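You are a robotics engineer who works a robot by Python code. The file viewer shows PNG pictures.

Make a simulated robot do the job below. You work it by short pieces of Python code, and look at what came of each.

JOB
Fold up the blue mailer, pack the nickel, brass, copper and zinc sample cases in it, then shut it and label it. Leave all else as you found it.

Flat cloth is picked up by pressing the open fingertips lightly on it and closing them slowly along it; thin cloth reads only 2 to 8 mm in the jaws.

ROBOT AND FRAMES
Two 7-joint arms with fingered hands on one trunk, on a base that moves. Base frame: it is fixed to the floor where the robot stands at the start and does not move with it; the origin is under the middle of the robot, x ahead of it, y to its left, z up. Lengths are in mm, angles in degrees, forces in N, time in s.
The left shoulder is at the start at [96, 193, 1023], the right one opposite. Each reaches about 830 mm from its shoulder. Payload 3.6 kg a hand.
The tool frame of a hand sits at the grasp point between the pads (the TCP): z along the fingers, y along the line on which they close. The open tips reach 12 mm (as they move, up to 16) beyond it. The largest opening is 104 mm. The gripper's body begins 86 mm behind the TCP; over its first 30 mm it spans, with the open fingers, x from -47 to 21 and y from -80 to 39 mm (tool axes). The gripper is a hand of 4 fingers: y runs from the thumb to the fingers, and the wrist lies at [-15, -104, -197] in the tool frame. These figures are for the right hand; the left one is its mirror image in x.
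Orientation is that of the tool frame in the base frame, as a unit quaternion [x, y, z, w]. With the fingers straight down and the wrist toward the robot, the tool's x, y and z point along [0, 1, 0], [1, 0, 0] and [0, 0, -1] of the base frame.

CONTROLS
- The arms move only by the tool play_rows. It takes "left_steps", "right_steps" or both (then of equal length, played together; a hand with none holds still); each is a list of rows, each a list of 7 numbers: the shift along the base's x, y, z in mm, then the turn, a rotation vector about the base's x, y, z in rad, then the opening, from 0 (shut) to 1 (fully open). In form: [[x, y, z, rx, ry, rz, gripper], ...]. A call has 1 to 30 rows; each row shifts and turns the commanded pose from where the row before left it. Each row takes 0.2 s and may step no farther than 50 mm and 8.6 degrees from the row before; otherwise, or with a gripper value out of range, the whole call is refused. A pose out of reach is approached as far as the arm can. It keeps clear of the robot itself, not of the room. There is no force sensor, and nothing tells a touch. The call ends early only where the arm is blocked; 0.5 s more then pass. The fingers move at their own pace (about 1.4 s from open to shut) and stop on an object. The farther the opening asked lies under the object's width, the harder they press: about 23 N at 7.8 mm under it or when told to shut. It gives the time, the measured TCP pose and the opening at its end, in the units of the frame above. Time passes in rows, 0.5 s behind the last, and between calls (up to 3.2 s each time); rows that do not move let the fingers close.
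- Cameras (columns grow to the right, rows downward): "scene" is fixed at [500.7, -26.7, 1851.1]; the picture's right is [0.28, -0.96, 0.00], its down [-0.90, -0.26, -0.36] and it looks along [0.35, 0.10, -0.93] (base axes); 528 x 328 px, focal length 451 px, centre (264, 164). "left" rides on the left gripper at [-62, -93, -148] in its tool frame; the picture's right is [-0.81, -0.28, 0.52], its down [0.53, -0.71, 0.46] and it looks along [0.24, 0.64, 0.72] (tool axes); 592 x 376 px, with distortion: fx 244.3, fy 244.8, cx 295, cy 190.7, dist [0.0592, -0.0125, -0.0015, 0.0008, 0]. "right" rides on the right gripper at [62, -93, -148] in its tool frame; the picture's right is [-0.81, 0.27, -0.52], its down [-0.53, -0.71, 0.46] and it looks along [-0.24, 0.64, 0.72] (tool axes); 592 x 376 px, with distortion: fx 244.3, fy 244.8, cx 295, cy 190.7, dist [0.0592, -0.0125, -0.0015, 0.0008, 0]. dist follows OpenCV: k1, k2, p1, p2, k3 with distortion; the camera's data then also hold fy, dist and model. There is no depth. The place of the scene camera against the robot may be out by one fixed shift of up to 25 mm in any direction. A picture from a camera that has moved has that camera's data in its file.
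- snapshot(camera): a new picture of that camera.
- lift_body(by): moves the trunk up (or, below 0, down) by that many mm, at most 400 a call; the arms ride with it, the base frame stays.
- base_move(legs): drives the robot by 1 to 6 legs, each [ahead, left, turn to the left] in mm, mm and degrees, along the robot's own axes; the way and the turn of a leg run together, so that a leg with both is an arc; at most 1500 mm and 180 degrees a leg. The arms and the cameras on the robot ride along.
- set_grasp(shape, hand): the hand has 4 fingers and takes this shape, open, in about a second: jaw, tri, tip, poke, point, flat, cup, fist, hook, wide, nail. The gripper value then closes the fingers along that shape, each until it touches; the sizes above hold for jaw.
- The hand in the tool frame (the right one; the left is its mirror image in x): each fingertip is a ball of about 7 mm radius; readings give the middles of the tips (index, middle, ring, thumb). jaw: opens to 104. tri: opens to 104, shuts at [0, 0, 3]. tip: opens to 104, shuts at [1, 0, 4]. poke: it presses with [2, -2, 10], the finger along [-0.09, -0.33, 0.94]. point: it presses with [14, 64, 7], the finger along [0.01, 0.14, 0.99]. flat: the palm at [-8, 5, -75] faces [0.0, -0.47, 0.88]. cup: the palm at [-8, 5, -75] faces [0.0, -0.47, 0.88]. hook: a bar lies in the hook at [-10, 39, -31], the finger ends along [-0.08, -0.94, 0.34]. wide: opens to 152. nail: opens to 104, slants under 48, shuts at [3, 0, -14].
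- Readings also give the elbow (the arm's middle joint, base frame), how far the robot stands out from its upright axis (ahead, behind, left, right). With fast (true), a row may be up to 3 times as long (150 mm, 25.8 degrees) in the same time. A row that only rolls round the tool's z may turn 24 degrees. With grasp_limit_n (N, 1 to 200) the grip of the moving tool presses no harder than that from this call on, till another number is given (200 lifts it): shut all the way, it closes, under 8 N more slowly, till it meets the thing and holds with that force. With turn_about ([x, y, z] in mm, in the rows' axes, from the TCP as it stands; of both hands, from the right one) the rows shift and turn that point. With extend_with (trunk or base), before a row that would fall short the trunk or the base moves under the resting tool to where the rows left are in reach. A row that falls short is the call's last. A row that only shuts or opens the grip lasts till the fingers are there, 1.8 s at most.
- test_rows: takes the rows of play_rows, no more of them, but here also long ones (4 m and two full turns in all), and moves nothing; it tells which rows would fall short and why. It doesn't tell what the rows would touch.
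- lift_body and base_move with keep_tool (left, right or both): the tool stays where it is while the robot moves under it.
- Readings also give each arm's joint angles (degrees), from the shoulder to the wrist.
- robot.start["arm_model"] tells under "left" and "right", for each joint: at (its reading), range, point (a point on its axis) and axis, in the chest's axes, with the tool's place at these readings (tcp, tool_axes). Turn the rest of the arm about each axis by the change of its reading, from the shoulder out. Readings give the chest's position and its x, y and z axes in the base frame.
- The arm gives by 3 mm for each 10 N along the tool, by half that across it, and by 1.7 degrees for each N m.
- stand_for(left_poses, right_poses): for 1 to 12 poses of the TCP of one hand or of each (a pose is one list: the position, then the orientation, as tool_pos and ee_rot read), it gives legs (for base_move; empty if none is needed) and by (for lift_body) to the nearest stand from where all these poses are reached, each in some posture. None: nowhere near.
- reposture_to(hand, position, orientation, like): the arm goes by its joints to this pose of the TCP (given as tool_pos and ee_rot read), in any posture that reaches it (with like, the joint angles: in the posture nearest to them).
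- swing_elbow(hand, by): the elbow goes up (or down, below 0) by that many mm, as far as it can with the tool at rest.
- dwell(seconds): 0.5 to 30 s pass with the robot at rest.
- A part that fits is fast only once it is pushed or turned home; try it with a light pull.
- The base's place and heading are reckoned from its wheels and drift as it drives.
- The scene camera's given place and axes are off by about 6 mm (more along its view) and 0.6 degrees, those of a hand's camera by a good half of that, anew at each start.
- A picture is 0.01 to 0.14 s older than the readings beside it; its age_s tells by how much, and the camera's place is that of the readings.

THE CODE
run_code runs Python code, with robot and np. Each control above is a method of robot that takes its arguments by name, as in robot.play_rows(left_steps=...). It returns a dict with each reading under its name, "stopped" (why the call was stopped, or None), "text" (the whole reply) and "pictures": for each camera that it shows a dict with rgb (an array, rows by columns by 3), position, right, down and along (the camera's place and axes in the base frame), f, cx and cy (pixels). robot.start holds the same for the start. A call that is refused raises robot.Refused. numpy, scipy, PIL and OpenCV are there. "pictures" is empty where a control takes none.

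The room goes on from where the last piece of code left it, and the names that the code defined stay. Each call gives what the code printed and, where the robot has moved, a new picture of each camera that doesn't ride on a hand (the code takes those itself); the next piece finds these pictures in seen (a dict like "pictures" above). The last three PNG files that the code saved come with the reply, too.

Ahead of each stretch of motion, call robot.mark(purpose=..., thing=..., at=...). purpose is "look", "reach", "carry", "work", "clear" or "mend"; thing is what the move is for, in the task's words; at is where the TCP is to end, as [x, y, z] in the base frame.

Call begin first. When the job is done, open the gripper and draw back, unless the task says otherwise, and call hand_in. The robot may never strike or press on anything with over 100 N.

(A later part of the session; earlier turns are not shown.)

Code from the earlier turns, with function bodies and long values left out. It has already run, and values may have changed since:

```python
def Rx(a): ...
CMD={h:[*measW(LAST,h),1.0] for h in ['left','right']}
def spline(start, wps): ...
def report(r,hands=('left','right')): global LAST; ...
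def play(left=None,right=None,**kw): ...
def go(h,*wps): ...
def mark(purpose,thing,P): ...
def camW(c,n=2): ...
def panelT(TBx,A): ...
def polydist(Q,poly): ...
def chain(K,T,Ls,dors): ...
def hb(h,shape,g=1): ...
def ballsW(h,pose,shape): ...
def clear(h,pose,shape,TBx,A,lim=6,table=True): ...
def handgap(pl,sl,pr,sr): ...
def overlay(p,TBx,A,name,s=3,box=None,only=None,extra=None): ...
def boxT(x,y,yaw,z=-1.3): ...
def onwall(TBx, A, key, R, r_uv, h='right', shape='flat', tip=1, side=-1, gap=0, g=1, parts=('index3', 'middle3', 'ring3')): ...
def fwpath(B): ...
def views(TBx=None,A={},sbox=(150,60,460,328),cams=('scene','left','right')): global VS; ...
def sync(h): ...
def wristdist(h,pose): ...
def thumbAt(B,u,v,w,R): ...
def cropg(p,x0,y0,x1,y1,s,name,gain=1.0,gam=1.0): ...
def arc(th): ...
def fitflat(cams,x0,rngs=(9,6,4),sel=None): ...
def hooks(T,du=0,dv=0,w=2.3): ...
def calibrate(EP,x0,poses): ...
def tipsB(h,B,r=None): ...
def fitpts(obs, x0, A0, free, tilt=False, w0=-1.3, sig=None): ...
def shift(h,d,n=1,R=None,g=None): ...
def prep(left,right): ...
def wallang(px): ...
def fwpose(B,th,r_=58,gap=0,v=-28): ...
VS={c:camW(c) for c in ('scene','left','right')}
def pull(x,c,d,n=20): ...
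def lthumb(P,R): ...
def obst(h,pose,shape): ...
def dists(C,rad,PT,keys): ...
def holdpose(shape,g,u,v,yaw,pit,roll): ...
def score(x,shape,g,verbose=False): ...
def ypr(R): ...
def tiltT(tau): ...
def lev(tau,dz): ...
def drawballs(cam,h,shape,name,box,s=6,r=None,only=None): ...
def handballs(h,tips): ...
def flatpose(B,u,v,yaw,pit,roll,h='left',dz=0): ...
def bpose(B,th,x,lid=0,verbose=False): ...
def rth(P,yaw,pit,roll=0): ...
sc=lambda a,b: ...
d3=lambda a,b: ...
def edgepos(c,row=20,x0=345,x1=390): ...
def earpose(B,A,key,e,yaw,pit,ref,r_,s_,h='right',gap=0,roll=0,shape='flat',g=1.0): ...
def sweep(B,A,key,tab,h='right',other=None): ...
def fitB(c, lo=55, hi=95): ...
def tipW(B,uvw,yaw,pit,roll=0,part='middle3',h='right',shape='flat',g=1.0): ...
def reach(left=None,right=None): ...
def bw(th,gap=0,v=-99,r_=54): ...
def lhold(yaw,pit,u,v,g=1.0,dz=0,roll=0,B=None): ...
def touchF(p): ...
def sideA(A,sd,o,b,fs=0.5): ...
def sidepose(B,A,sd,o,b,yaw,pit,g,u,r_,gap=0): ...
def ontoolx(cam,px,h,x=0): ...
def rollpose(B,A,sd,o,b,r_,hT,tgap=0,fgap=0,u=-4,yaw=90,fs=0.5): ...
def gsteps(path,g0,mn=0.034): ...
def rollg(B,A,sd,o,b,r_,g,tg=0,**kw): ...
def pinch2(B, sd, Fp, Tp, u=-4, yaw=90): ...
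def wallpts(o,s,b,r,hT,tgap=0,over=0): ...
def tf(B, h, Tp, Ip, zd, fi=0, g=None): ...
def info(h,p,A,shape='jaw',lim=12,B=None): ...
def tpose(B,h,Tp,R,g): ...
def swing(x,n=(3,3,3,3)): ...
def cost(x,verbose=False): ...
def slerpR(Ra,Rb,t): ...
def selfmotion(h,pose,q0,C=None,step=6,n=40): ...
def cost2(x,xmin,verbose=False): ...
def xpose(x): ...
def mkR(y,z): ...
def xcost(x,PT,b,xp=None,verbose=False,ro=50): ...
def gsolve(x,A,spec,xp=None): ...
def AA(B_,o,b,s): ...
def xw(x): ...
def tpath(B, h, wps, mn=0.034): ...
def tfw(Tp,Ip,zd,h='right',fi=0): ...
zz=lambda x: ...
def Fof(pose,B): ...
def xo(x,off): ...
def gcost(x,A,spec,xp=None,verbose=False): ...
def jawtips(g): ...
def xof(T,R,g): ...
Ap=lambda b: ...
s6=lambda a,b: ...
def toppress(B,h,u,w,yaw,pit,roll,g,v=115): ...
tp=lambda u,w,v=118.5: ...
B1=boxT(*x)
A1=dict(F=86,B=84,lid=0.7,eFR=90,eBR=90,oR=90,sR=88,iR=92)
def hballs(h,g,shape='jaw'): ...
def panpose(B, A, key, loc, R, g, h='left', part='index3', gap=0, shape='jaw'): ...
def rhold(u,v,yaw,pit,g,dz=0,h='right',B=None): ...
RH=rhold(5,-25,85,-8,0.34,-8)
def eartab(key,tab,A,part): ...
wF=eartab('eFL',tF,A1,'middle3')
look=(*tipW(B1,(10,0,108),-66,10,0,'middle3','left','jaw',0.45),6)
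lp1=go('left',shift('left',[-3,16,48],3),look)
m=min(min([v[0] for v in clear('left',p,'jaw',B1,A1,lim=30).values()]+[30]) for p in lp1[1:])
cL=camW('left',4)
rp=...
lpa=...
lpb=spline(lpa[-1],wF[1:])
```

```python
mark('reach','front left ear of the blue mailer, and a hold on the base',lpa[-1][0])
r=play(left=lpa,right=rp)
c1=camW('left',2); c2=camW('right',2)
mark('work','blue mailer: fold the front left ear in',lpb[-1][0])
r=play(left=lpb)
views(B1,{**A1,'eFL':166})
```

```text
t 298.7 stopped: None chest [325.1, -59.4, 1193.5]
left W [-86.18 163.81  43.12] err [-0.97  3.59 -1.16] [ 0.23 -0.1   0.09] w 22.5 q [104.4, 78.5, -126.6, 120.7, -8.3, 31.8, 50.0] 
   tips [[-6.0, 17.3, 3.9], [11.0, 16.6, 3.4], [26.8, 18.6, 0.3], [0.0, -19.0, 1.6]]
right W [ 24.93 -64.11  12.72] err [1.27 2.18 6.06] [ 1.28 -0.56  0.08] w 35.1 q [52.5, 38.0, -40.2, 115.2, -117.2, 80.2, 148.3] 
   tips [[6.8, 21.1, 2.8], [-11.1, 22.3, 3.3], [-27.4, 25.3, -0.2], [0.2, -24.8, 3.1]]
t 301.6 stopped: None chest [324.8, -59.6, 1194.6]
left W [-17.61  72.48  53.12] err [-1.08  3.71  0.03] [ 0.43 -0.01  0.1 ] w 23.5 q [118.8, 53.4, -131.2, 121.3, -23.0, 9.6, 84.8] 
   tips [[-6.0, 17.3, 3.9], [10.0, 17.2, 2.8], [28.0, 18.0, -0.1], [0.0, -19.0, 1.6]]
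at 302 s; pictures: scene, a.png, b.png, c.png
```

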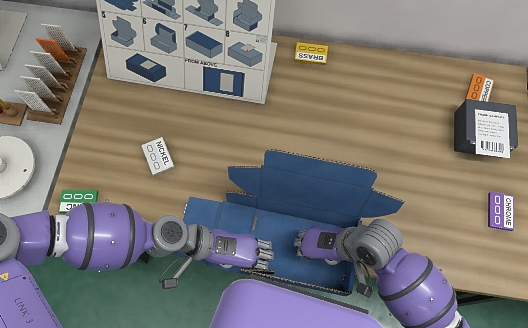

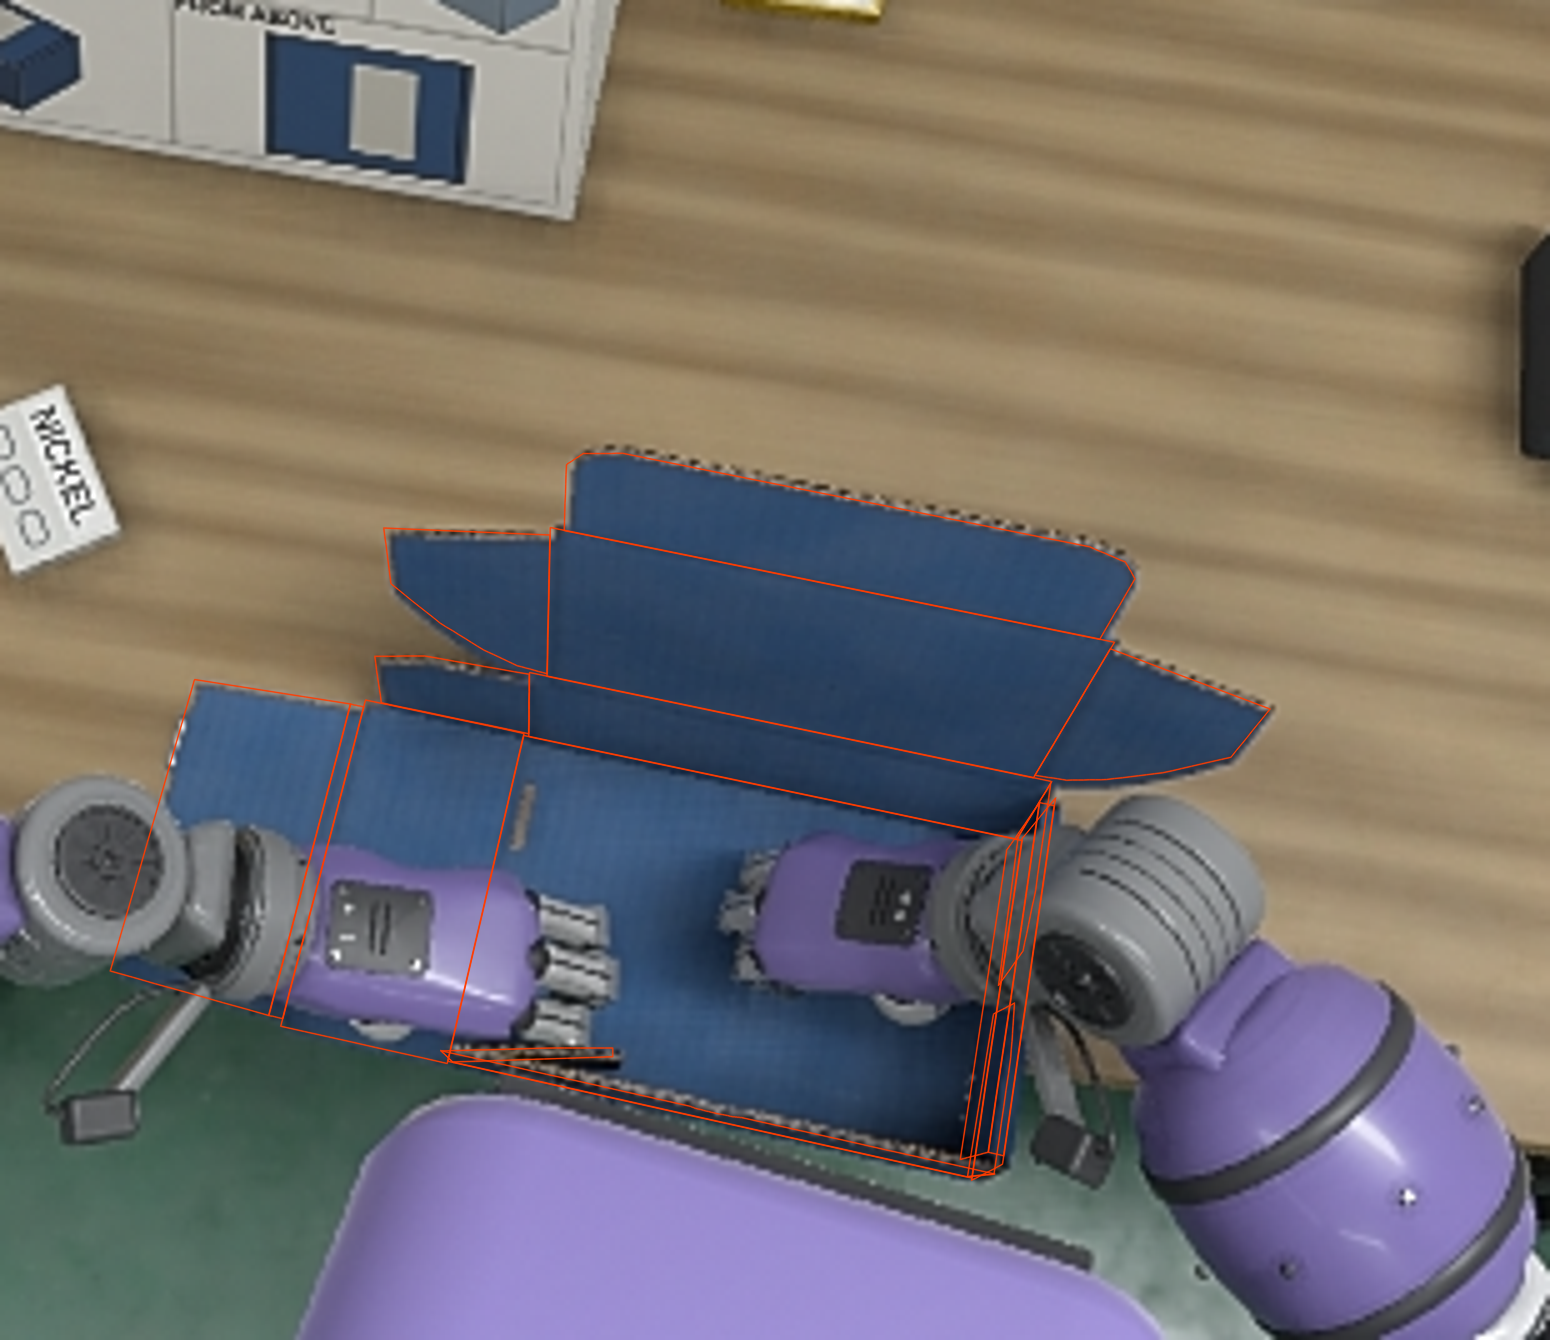

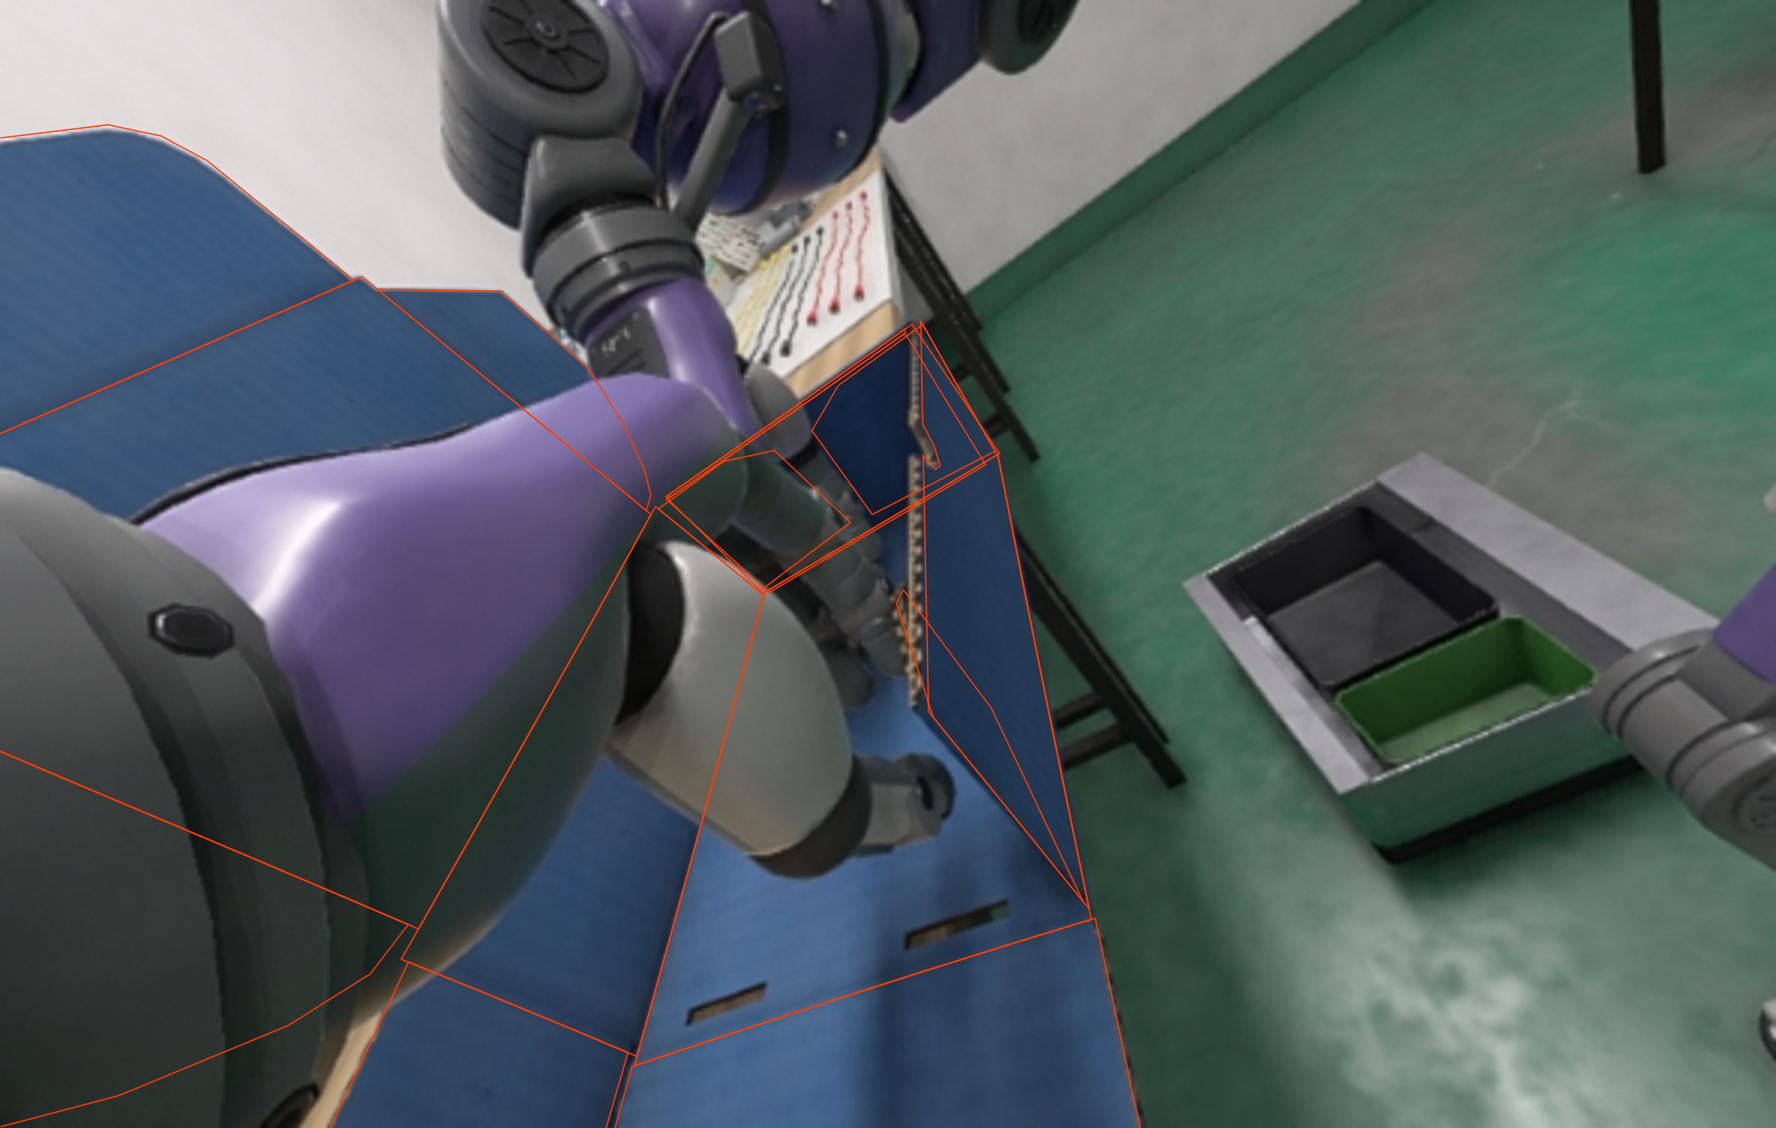

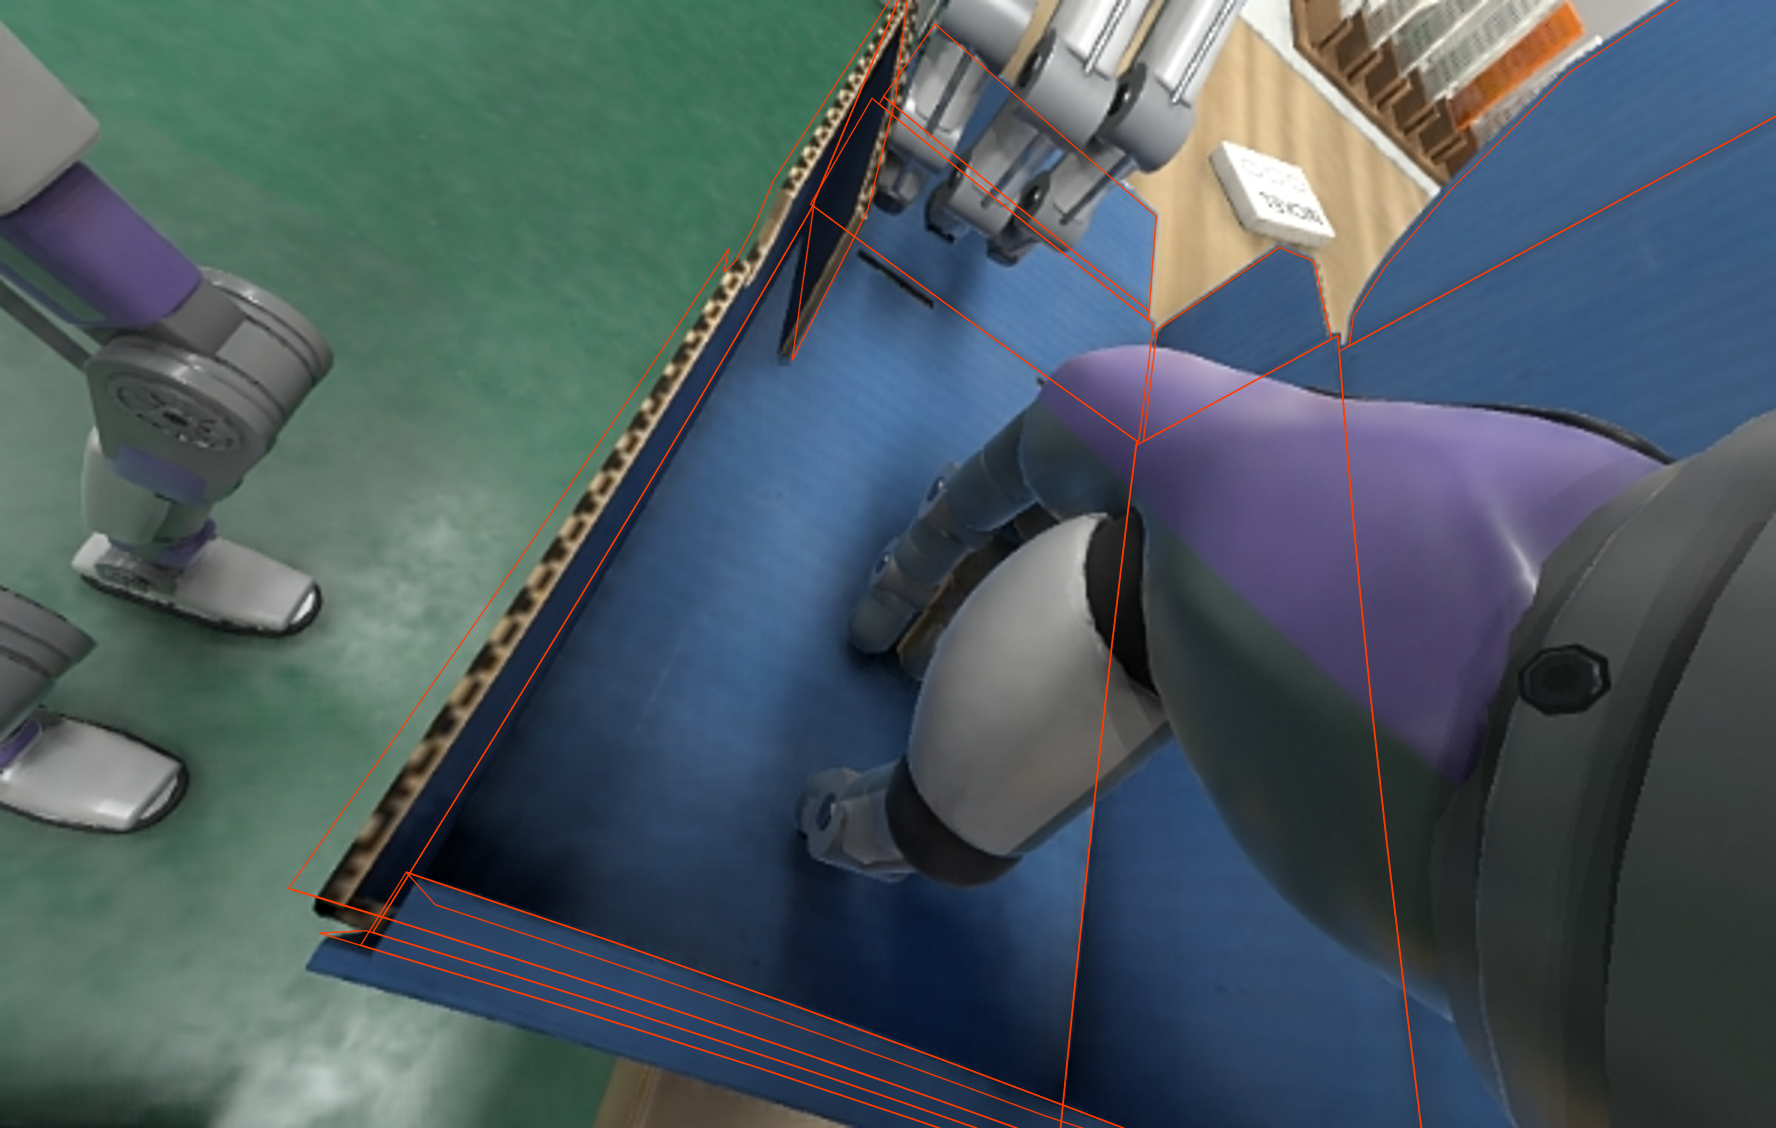

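```python
import linecache
ks=[k for k in linecache.cache if k.startswith('code')]
ks=sorted(ks,key=lambda k:int(''.join(c for c in k if c.isdigit()) or 0))
print(ks[-12:])
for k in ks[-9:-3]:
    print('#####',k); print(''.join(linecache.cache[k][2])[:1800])
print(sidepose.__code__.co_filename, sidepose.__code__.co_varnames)
views(B1,{**A1,'eFL':166})
```

```text
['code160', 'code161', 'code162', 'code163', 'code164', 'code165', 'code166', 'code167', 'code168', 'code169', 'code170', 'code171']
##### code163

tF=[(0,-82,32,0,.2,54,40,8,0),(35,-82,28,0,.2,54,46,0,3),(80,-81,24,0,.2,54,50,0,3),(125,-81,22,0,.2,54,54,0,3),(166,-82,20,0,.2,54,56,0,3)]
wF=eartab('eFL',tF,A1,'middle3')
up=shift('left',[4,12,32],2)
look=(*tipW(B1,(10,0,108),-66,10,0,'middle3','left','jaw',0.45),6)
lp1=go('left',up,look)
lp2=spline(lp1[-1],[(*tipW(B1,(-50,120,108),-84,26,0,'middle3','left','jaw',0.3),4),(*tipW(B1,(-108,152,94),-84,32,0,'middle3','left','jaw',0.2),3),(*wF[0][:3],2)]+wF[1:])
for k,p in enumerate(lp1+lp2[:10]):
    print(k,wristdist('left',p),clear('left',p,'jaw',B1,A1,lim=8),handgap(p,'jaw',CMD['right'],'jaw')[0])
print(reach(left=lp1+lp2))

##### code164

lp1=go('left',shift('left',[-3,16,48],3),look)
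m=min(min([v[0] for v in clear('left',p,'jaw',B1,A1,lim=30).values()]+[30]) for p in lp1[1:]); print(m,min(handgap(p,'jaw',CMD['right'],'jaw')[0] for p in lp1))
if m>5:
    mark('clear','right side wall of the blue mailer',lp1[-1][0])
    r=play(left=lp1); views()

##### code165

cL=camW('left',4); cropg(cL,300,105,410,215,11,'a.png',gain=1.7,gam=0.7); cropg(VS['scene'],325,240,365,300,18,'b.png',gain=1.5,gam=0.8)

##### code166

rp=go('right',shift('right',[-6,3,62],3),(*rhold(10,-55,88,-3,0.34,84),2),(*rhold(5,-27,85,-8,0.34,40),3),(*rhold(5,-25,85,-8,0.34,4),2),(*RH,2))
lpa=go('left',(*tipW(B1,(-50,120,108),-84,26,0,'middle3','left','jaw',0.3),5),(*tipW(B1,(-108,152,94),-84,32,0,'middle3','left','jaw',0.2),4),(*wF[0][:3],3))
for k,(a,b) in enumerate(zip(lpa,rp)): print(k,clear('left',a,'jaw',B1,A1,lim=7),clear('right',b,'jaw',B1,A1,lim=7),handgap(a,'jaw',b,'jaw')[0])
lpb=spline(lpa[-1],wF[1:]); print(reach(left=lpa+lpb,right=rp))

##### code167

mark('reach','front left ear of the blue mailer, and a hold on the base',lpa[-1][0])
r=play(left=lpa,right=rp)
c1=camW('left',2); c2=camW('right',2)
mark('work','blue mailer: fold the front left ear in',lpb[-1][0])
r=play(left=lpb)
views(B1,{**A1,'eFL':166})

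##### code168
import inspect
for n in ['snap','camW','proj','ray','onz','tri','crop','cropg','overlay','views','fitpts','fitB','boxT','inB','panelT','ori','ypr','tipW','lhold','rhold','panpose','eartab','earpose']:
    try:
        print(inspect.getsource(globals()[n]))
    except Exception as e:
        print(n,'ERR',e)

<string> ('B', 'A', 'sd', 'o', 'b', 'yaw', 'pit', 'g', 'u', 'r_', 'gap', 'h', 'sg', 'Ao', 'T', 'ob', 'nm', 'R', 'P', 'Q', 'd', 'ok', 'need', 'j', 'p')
at 302 s; pictures: a.png, b.png, c.png
```

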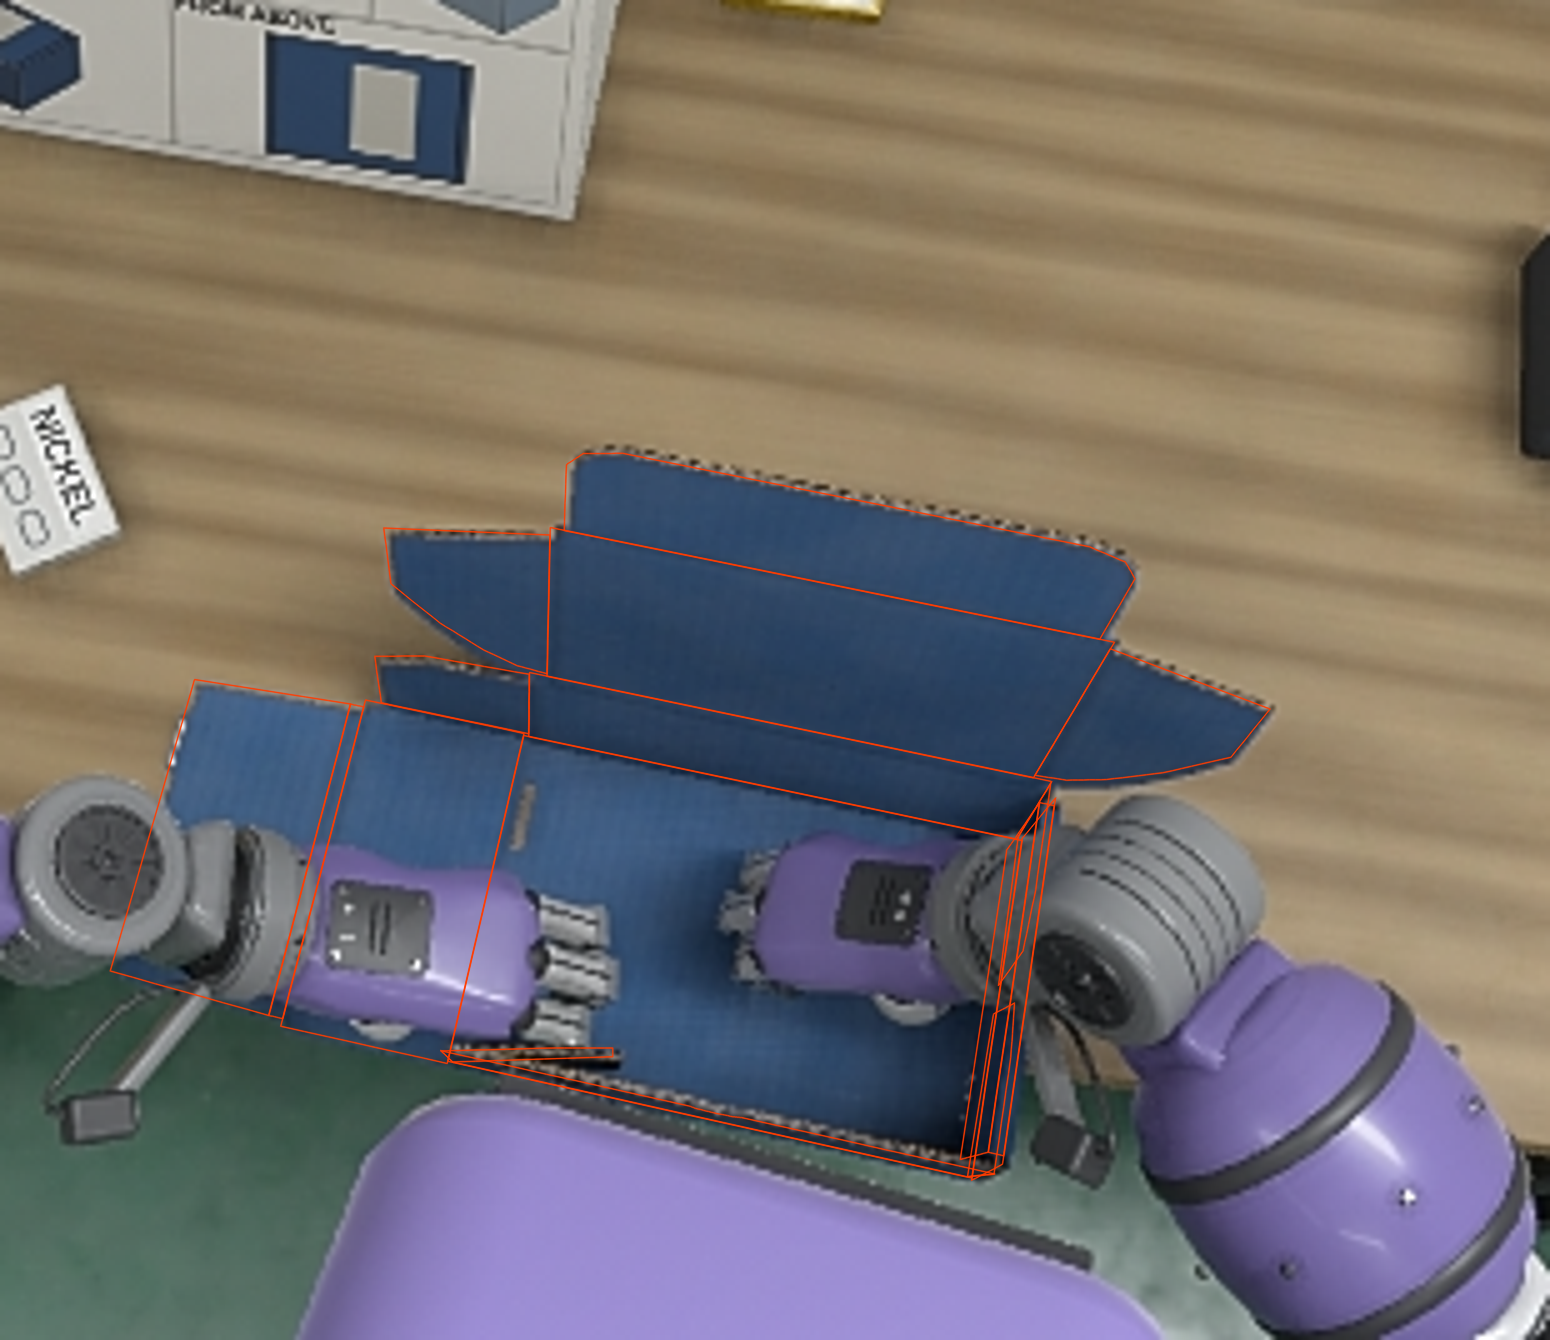

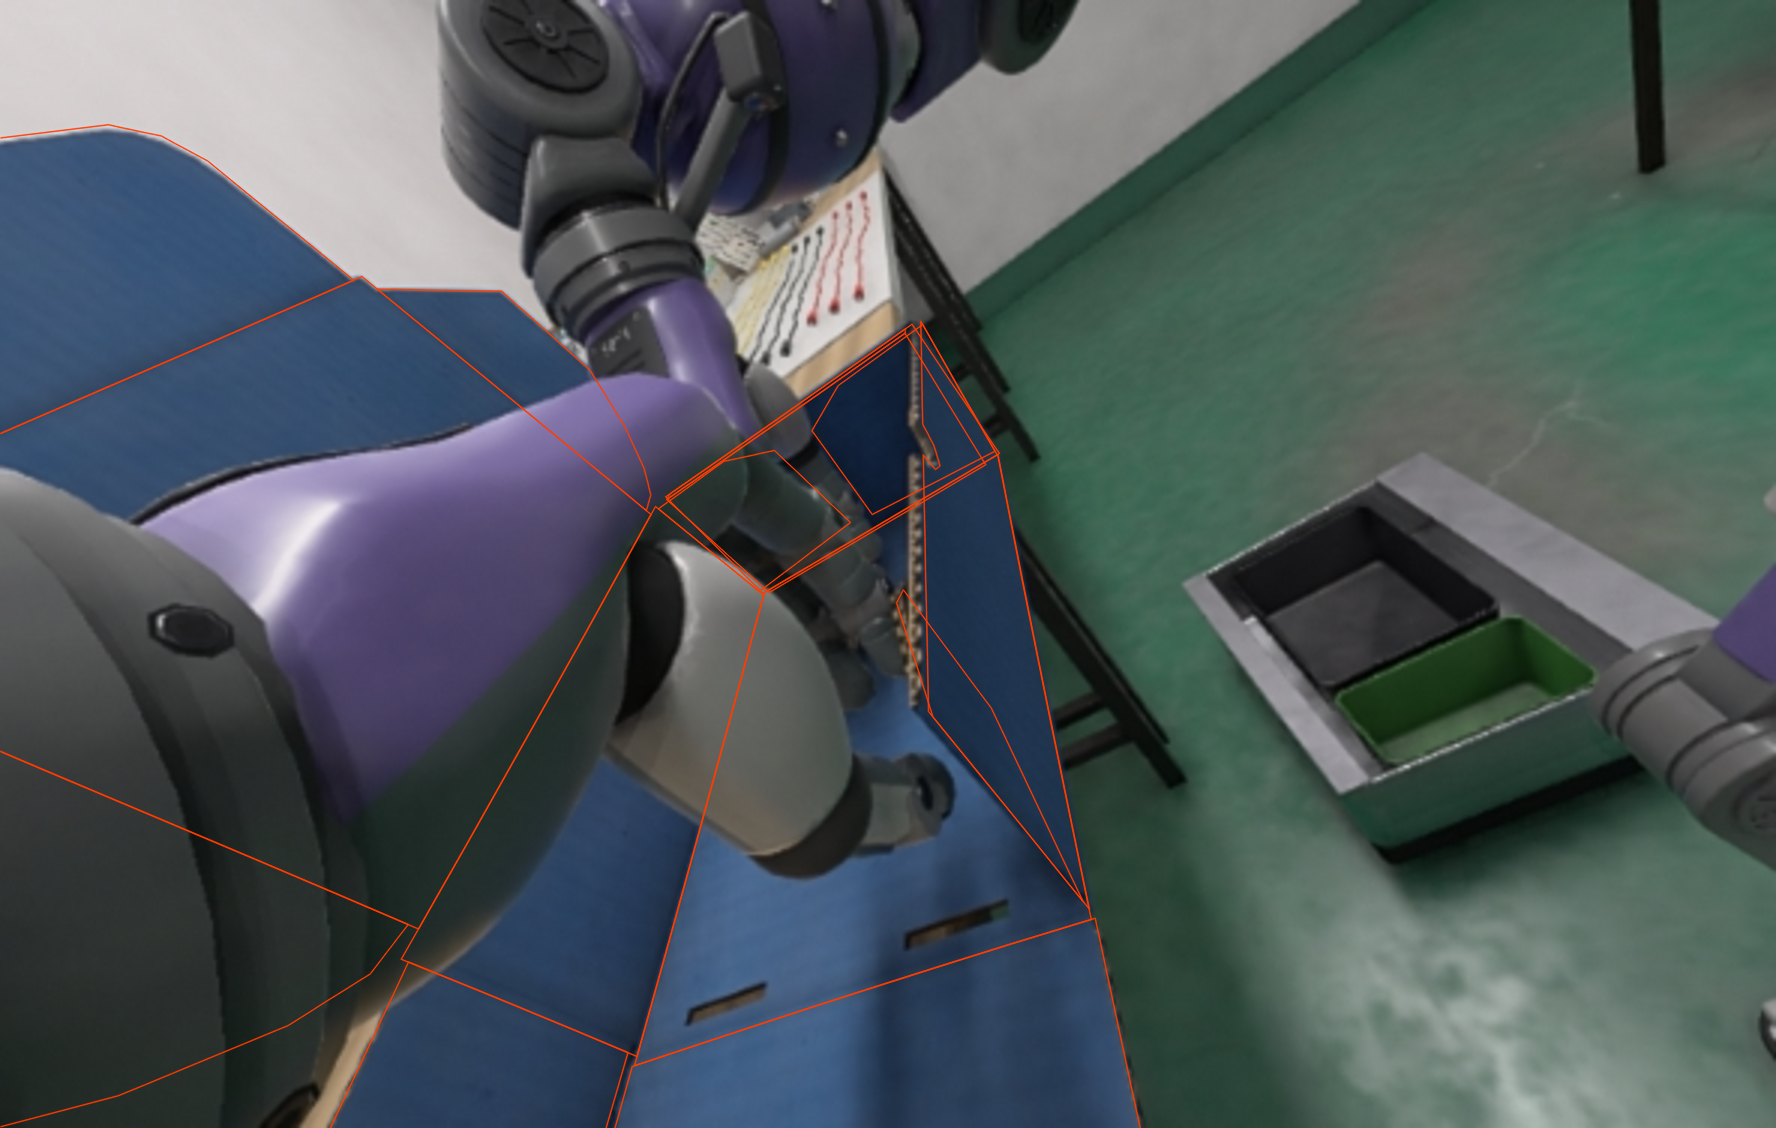

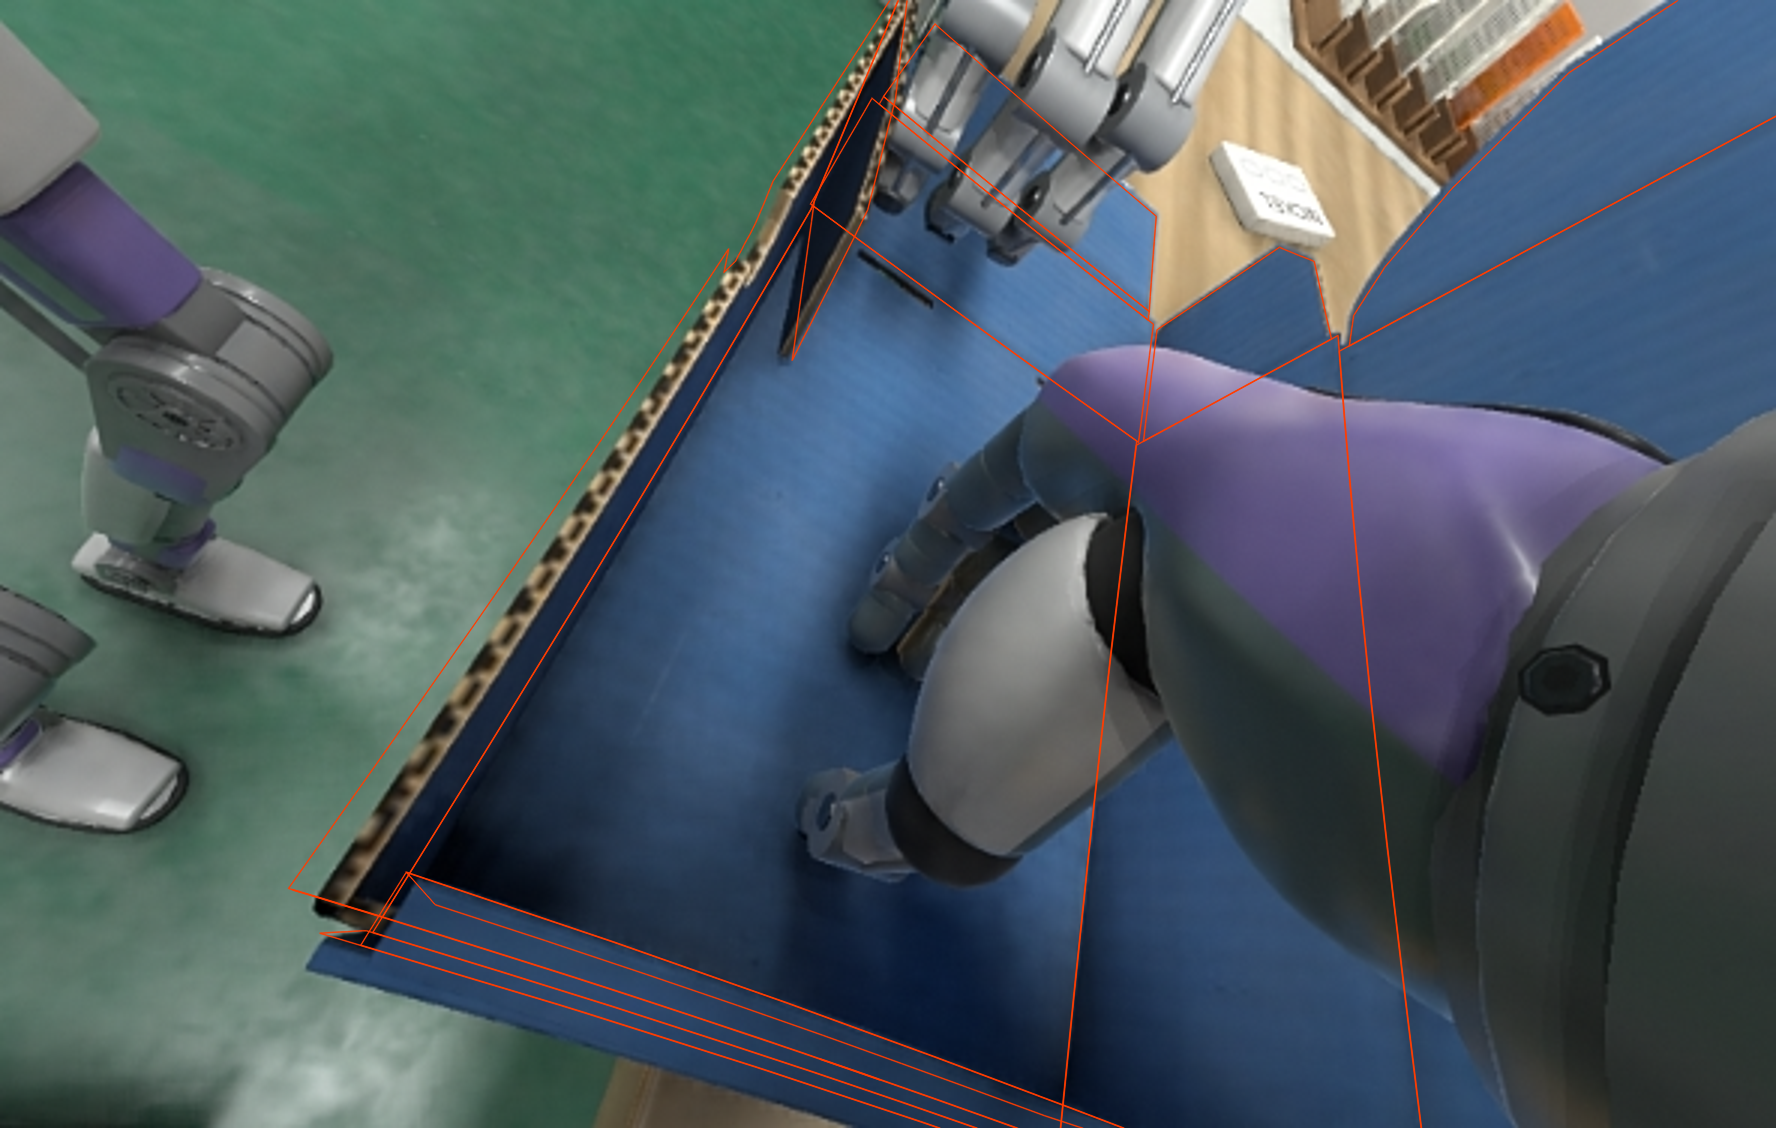

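```python
A2={**A1,'F':88,'eFL':94}
tB=[(0,-86,44,0,.2,46,48,8,0),(35,-88,38,0,.2,46,52,0,3),(80,-88,30,0,.2,46,55,0,3),(125,-84,24,0,.2,46,56,0,3),(166,-80,20,0,.2,46,58,0,3)]
wB=eartab('eBL',tB,A2,'middle3')
Bi=np.linalg.inv(B1)
def tipsP(h,p,B=None):
    B=B1 if B is None else B
    m=np.array([1 if h=='right' else -1,1,1]); return ((jawtips(p[2])*m)@p[1].T+p[0]-B[:3,3])@B[:3,:3]
for w in wF+wB: print(tipsP('left',w).round(0).tolist())
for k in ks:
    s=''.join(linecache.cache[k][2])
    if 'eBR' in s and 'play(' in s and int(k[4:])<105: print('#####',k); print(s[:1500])
```

```text
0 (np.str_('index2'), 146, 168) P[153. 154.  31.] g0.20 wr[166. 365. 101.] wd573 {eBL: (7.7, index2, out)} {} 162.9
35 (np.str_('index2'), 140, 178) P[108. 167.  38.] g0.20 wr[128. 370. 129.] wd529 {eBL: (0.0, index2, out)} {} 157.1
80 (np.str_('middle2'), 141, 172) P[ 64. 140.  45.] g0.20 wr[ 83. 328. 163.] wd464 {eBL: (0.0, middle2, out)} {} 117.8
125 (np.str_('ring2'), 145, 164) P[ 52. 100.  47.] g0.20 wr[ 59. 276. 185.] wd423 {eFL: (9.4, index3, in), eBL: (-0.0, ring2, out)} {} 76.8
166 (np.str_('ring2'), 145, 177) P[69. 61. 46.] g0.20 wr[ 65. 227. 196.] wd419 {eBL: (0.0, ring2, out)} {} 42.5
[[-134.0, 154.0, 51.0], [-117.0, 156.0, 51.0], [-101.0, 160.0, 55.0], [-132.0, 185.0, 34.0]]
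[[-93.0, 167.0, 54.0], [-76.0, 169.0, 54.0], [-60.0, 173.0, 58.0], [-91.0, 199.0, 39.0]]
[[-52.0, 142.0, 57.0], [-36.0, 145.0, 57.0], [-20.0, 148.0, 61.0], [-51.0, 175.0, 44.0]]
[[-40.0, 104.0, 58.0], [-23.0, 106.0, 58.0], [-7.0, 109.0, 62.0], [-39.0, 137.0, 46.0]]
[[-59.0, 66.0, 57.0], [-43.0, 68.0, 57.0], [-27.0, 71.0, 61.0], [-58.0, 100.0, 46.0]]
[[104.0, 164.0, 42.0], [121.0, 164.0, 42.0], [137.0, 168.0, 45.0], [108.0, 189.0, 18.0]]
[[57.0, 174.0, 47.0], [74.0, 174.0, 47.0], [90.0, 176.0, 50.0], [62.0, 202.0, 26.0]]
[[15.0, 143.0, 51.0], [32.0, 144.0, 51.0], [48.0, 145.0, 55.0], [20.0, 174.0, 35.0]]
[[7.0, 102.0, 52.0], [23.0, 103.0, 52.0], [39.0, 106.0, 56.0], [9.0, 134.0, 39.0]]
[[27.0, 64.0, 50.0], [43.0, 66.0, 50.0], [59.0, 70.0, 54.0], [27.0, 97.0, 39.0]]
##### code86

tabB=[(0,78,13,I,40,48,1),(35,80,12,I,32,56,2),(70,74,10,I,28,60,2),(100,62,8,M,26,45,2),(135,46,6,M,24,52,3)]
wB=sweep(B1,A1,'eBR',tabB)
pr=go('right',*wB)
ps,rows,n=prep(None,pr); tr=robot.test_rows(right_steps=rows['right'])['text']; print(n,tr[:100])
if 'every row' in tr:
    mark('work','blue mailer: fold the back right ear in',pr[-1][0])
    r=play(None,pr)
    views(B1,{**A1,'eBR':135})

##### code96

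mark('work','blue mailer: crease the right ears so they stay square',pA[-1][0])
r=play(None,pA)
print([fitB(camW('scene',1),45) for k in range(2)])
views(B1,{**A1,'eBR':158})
at 302 s; pictures: none, as the robot has not moved
```

```python
def tw(uvw,yaw,pit,g=.2,roll=0,h='left',part='middle3',B=None): return tipW(B1 if B is None else B,uvw,yaw,pit,roll,part,h,'jaw',g)
lpa=go('left',(*wF[3][:3],3),(*tw((-26,145,60),-82,25),2),(*tw((20,192,60),-84,34),2),(*tw((85,207,52),-86,42),2),(*tw((122,196,46),-86,44),2),(*wB[0][:3],2))
for k,p in enumerate(lpa):
    print(k,tipsP('left',p)[1].round(0),wristdist('left',p),clear('left',p,'jaw',B1,A2,lim=9),obst('left',p,'jaw'))
lpb=spline(lpa[-1],wB[1:])
print(reach(left=lpa+lpb))
```

```text
0 [-36.  76.  57.] 353 {'eFL': (-8.7, 'th3', 'in')} {}
1 [-27.  90.  57.] 362 {'eFL': (-2.5, 'th3', 'out')} {}
2 [-23. 106.  58.] 369 {'eFL': (-5.5, 'ring3', 'in')} {}
3 [-24. 124.  59.] 375 {'eFL': (-5.3, 'index2', 'out')} {}
4 [-26. 145.  60.] 385 {} {}
5 [-10. 171.  60.] 418 {} {}
6 [ 20. 192.  60.] 465 {} {}
7 [ 54. 202.  57.] 511 {} {}
8 [ 85. 207.  52.] 550 {} {}
9 [109. 204.  49.] 573 {} {}
10 [122. 196.  46.] 583 {} {}
11 [122. 180.  43.] 578 {} {}
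12 [121. 164.  42.] 573 {'eBL': (7.7, 'index2', 'out')} {}
every row is in reach
at 302 s; pictures: scene
```

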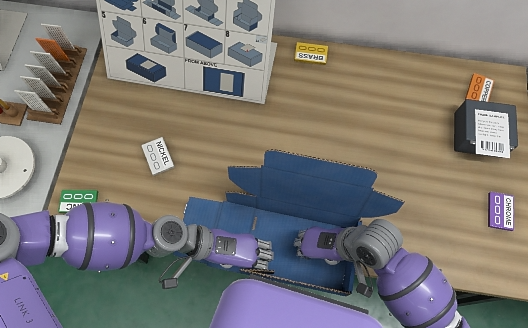

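```python
r=robot.dwell(seconds=6); report(r,('left',))
mark('reach','back left ear of the blue mailer',lpa[-1][0])
r=play(left=lpa)
views(B1,A2)
```

```text
t 307.6 stopped: None chest [324.9, -59.4, 1194.6]
left W [-17.86  72.12  53.12] err [-1.34  3.34  0.03] [ 0.3  -0.    0.11] w 22.4 q [118.7, 53.3, -131.2, 121.3, -23.0, 9.5, 84.8] 
   tips [[-6.0, 17.3, 3.9], [10.0, 17.2, 2.8], [28.0, 18.0, -0.1], [0.0, -19.0, 1.6]]
t 311.2 stopped: None chest [323.5, -60.2, 1194.9]
left W [151.33 154.18  32.32] err [-2.09  0.67  1.09] [0.19 0.12 0.12] w 22.5 q [92.0, 37.4, -104.8, 48.1, 4.4, 74.9, 56.0] 
   tips [[-6.0, 17.3, 3.9], [10.0, 17.2, 2.8], [28.0, 18.0, -0.1], [0.0, -19.0, 1.6]]
at 311 s; pictures: scene, a.png, b.png, c.png
```

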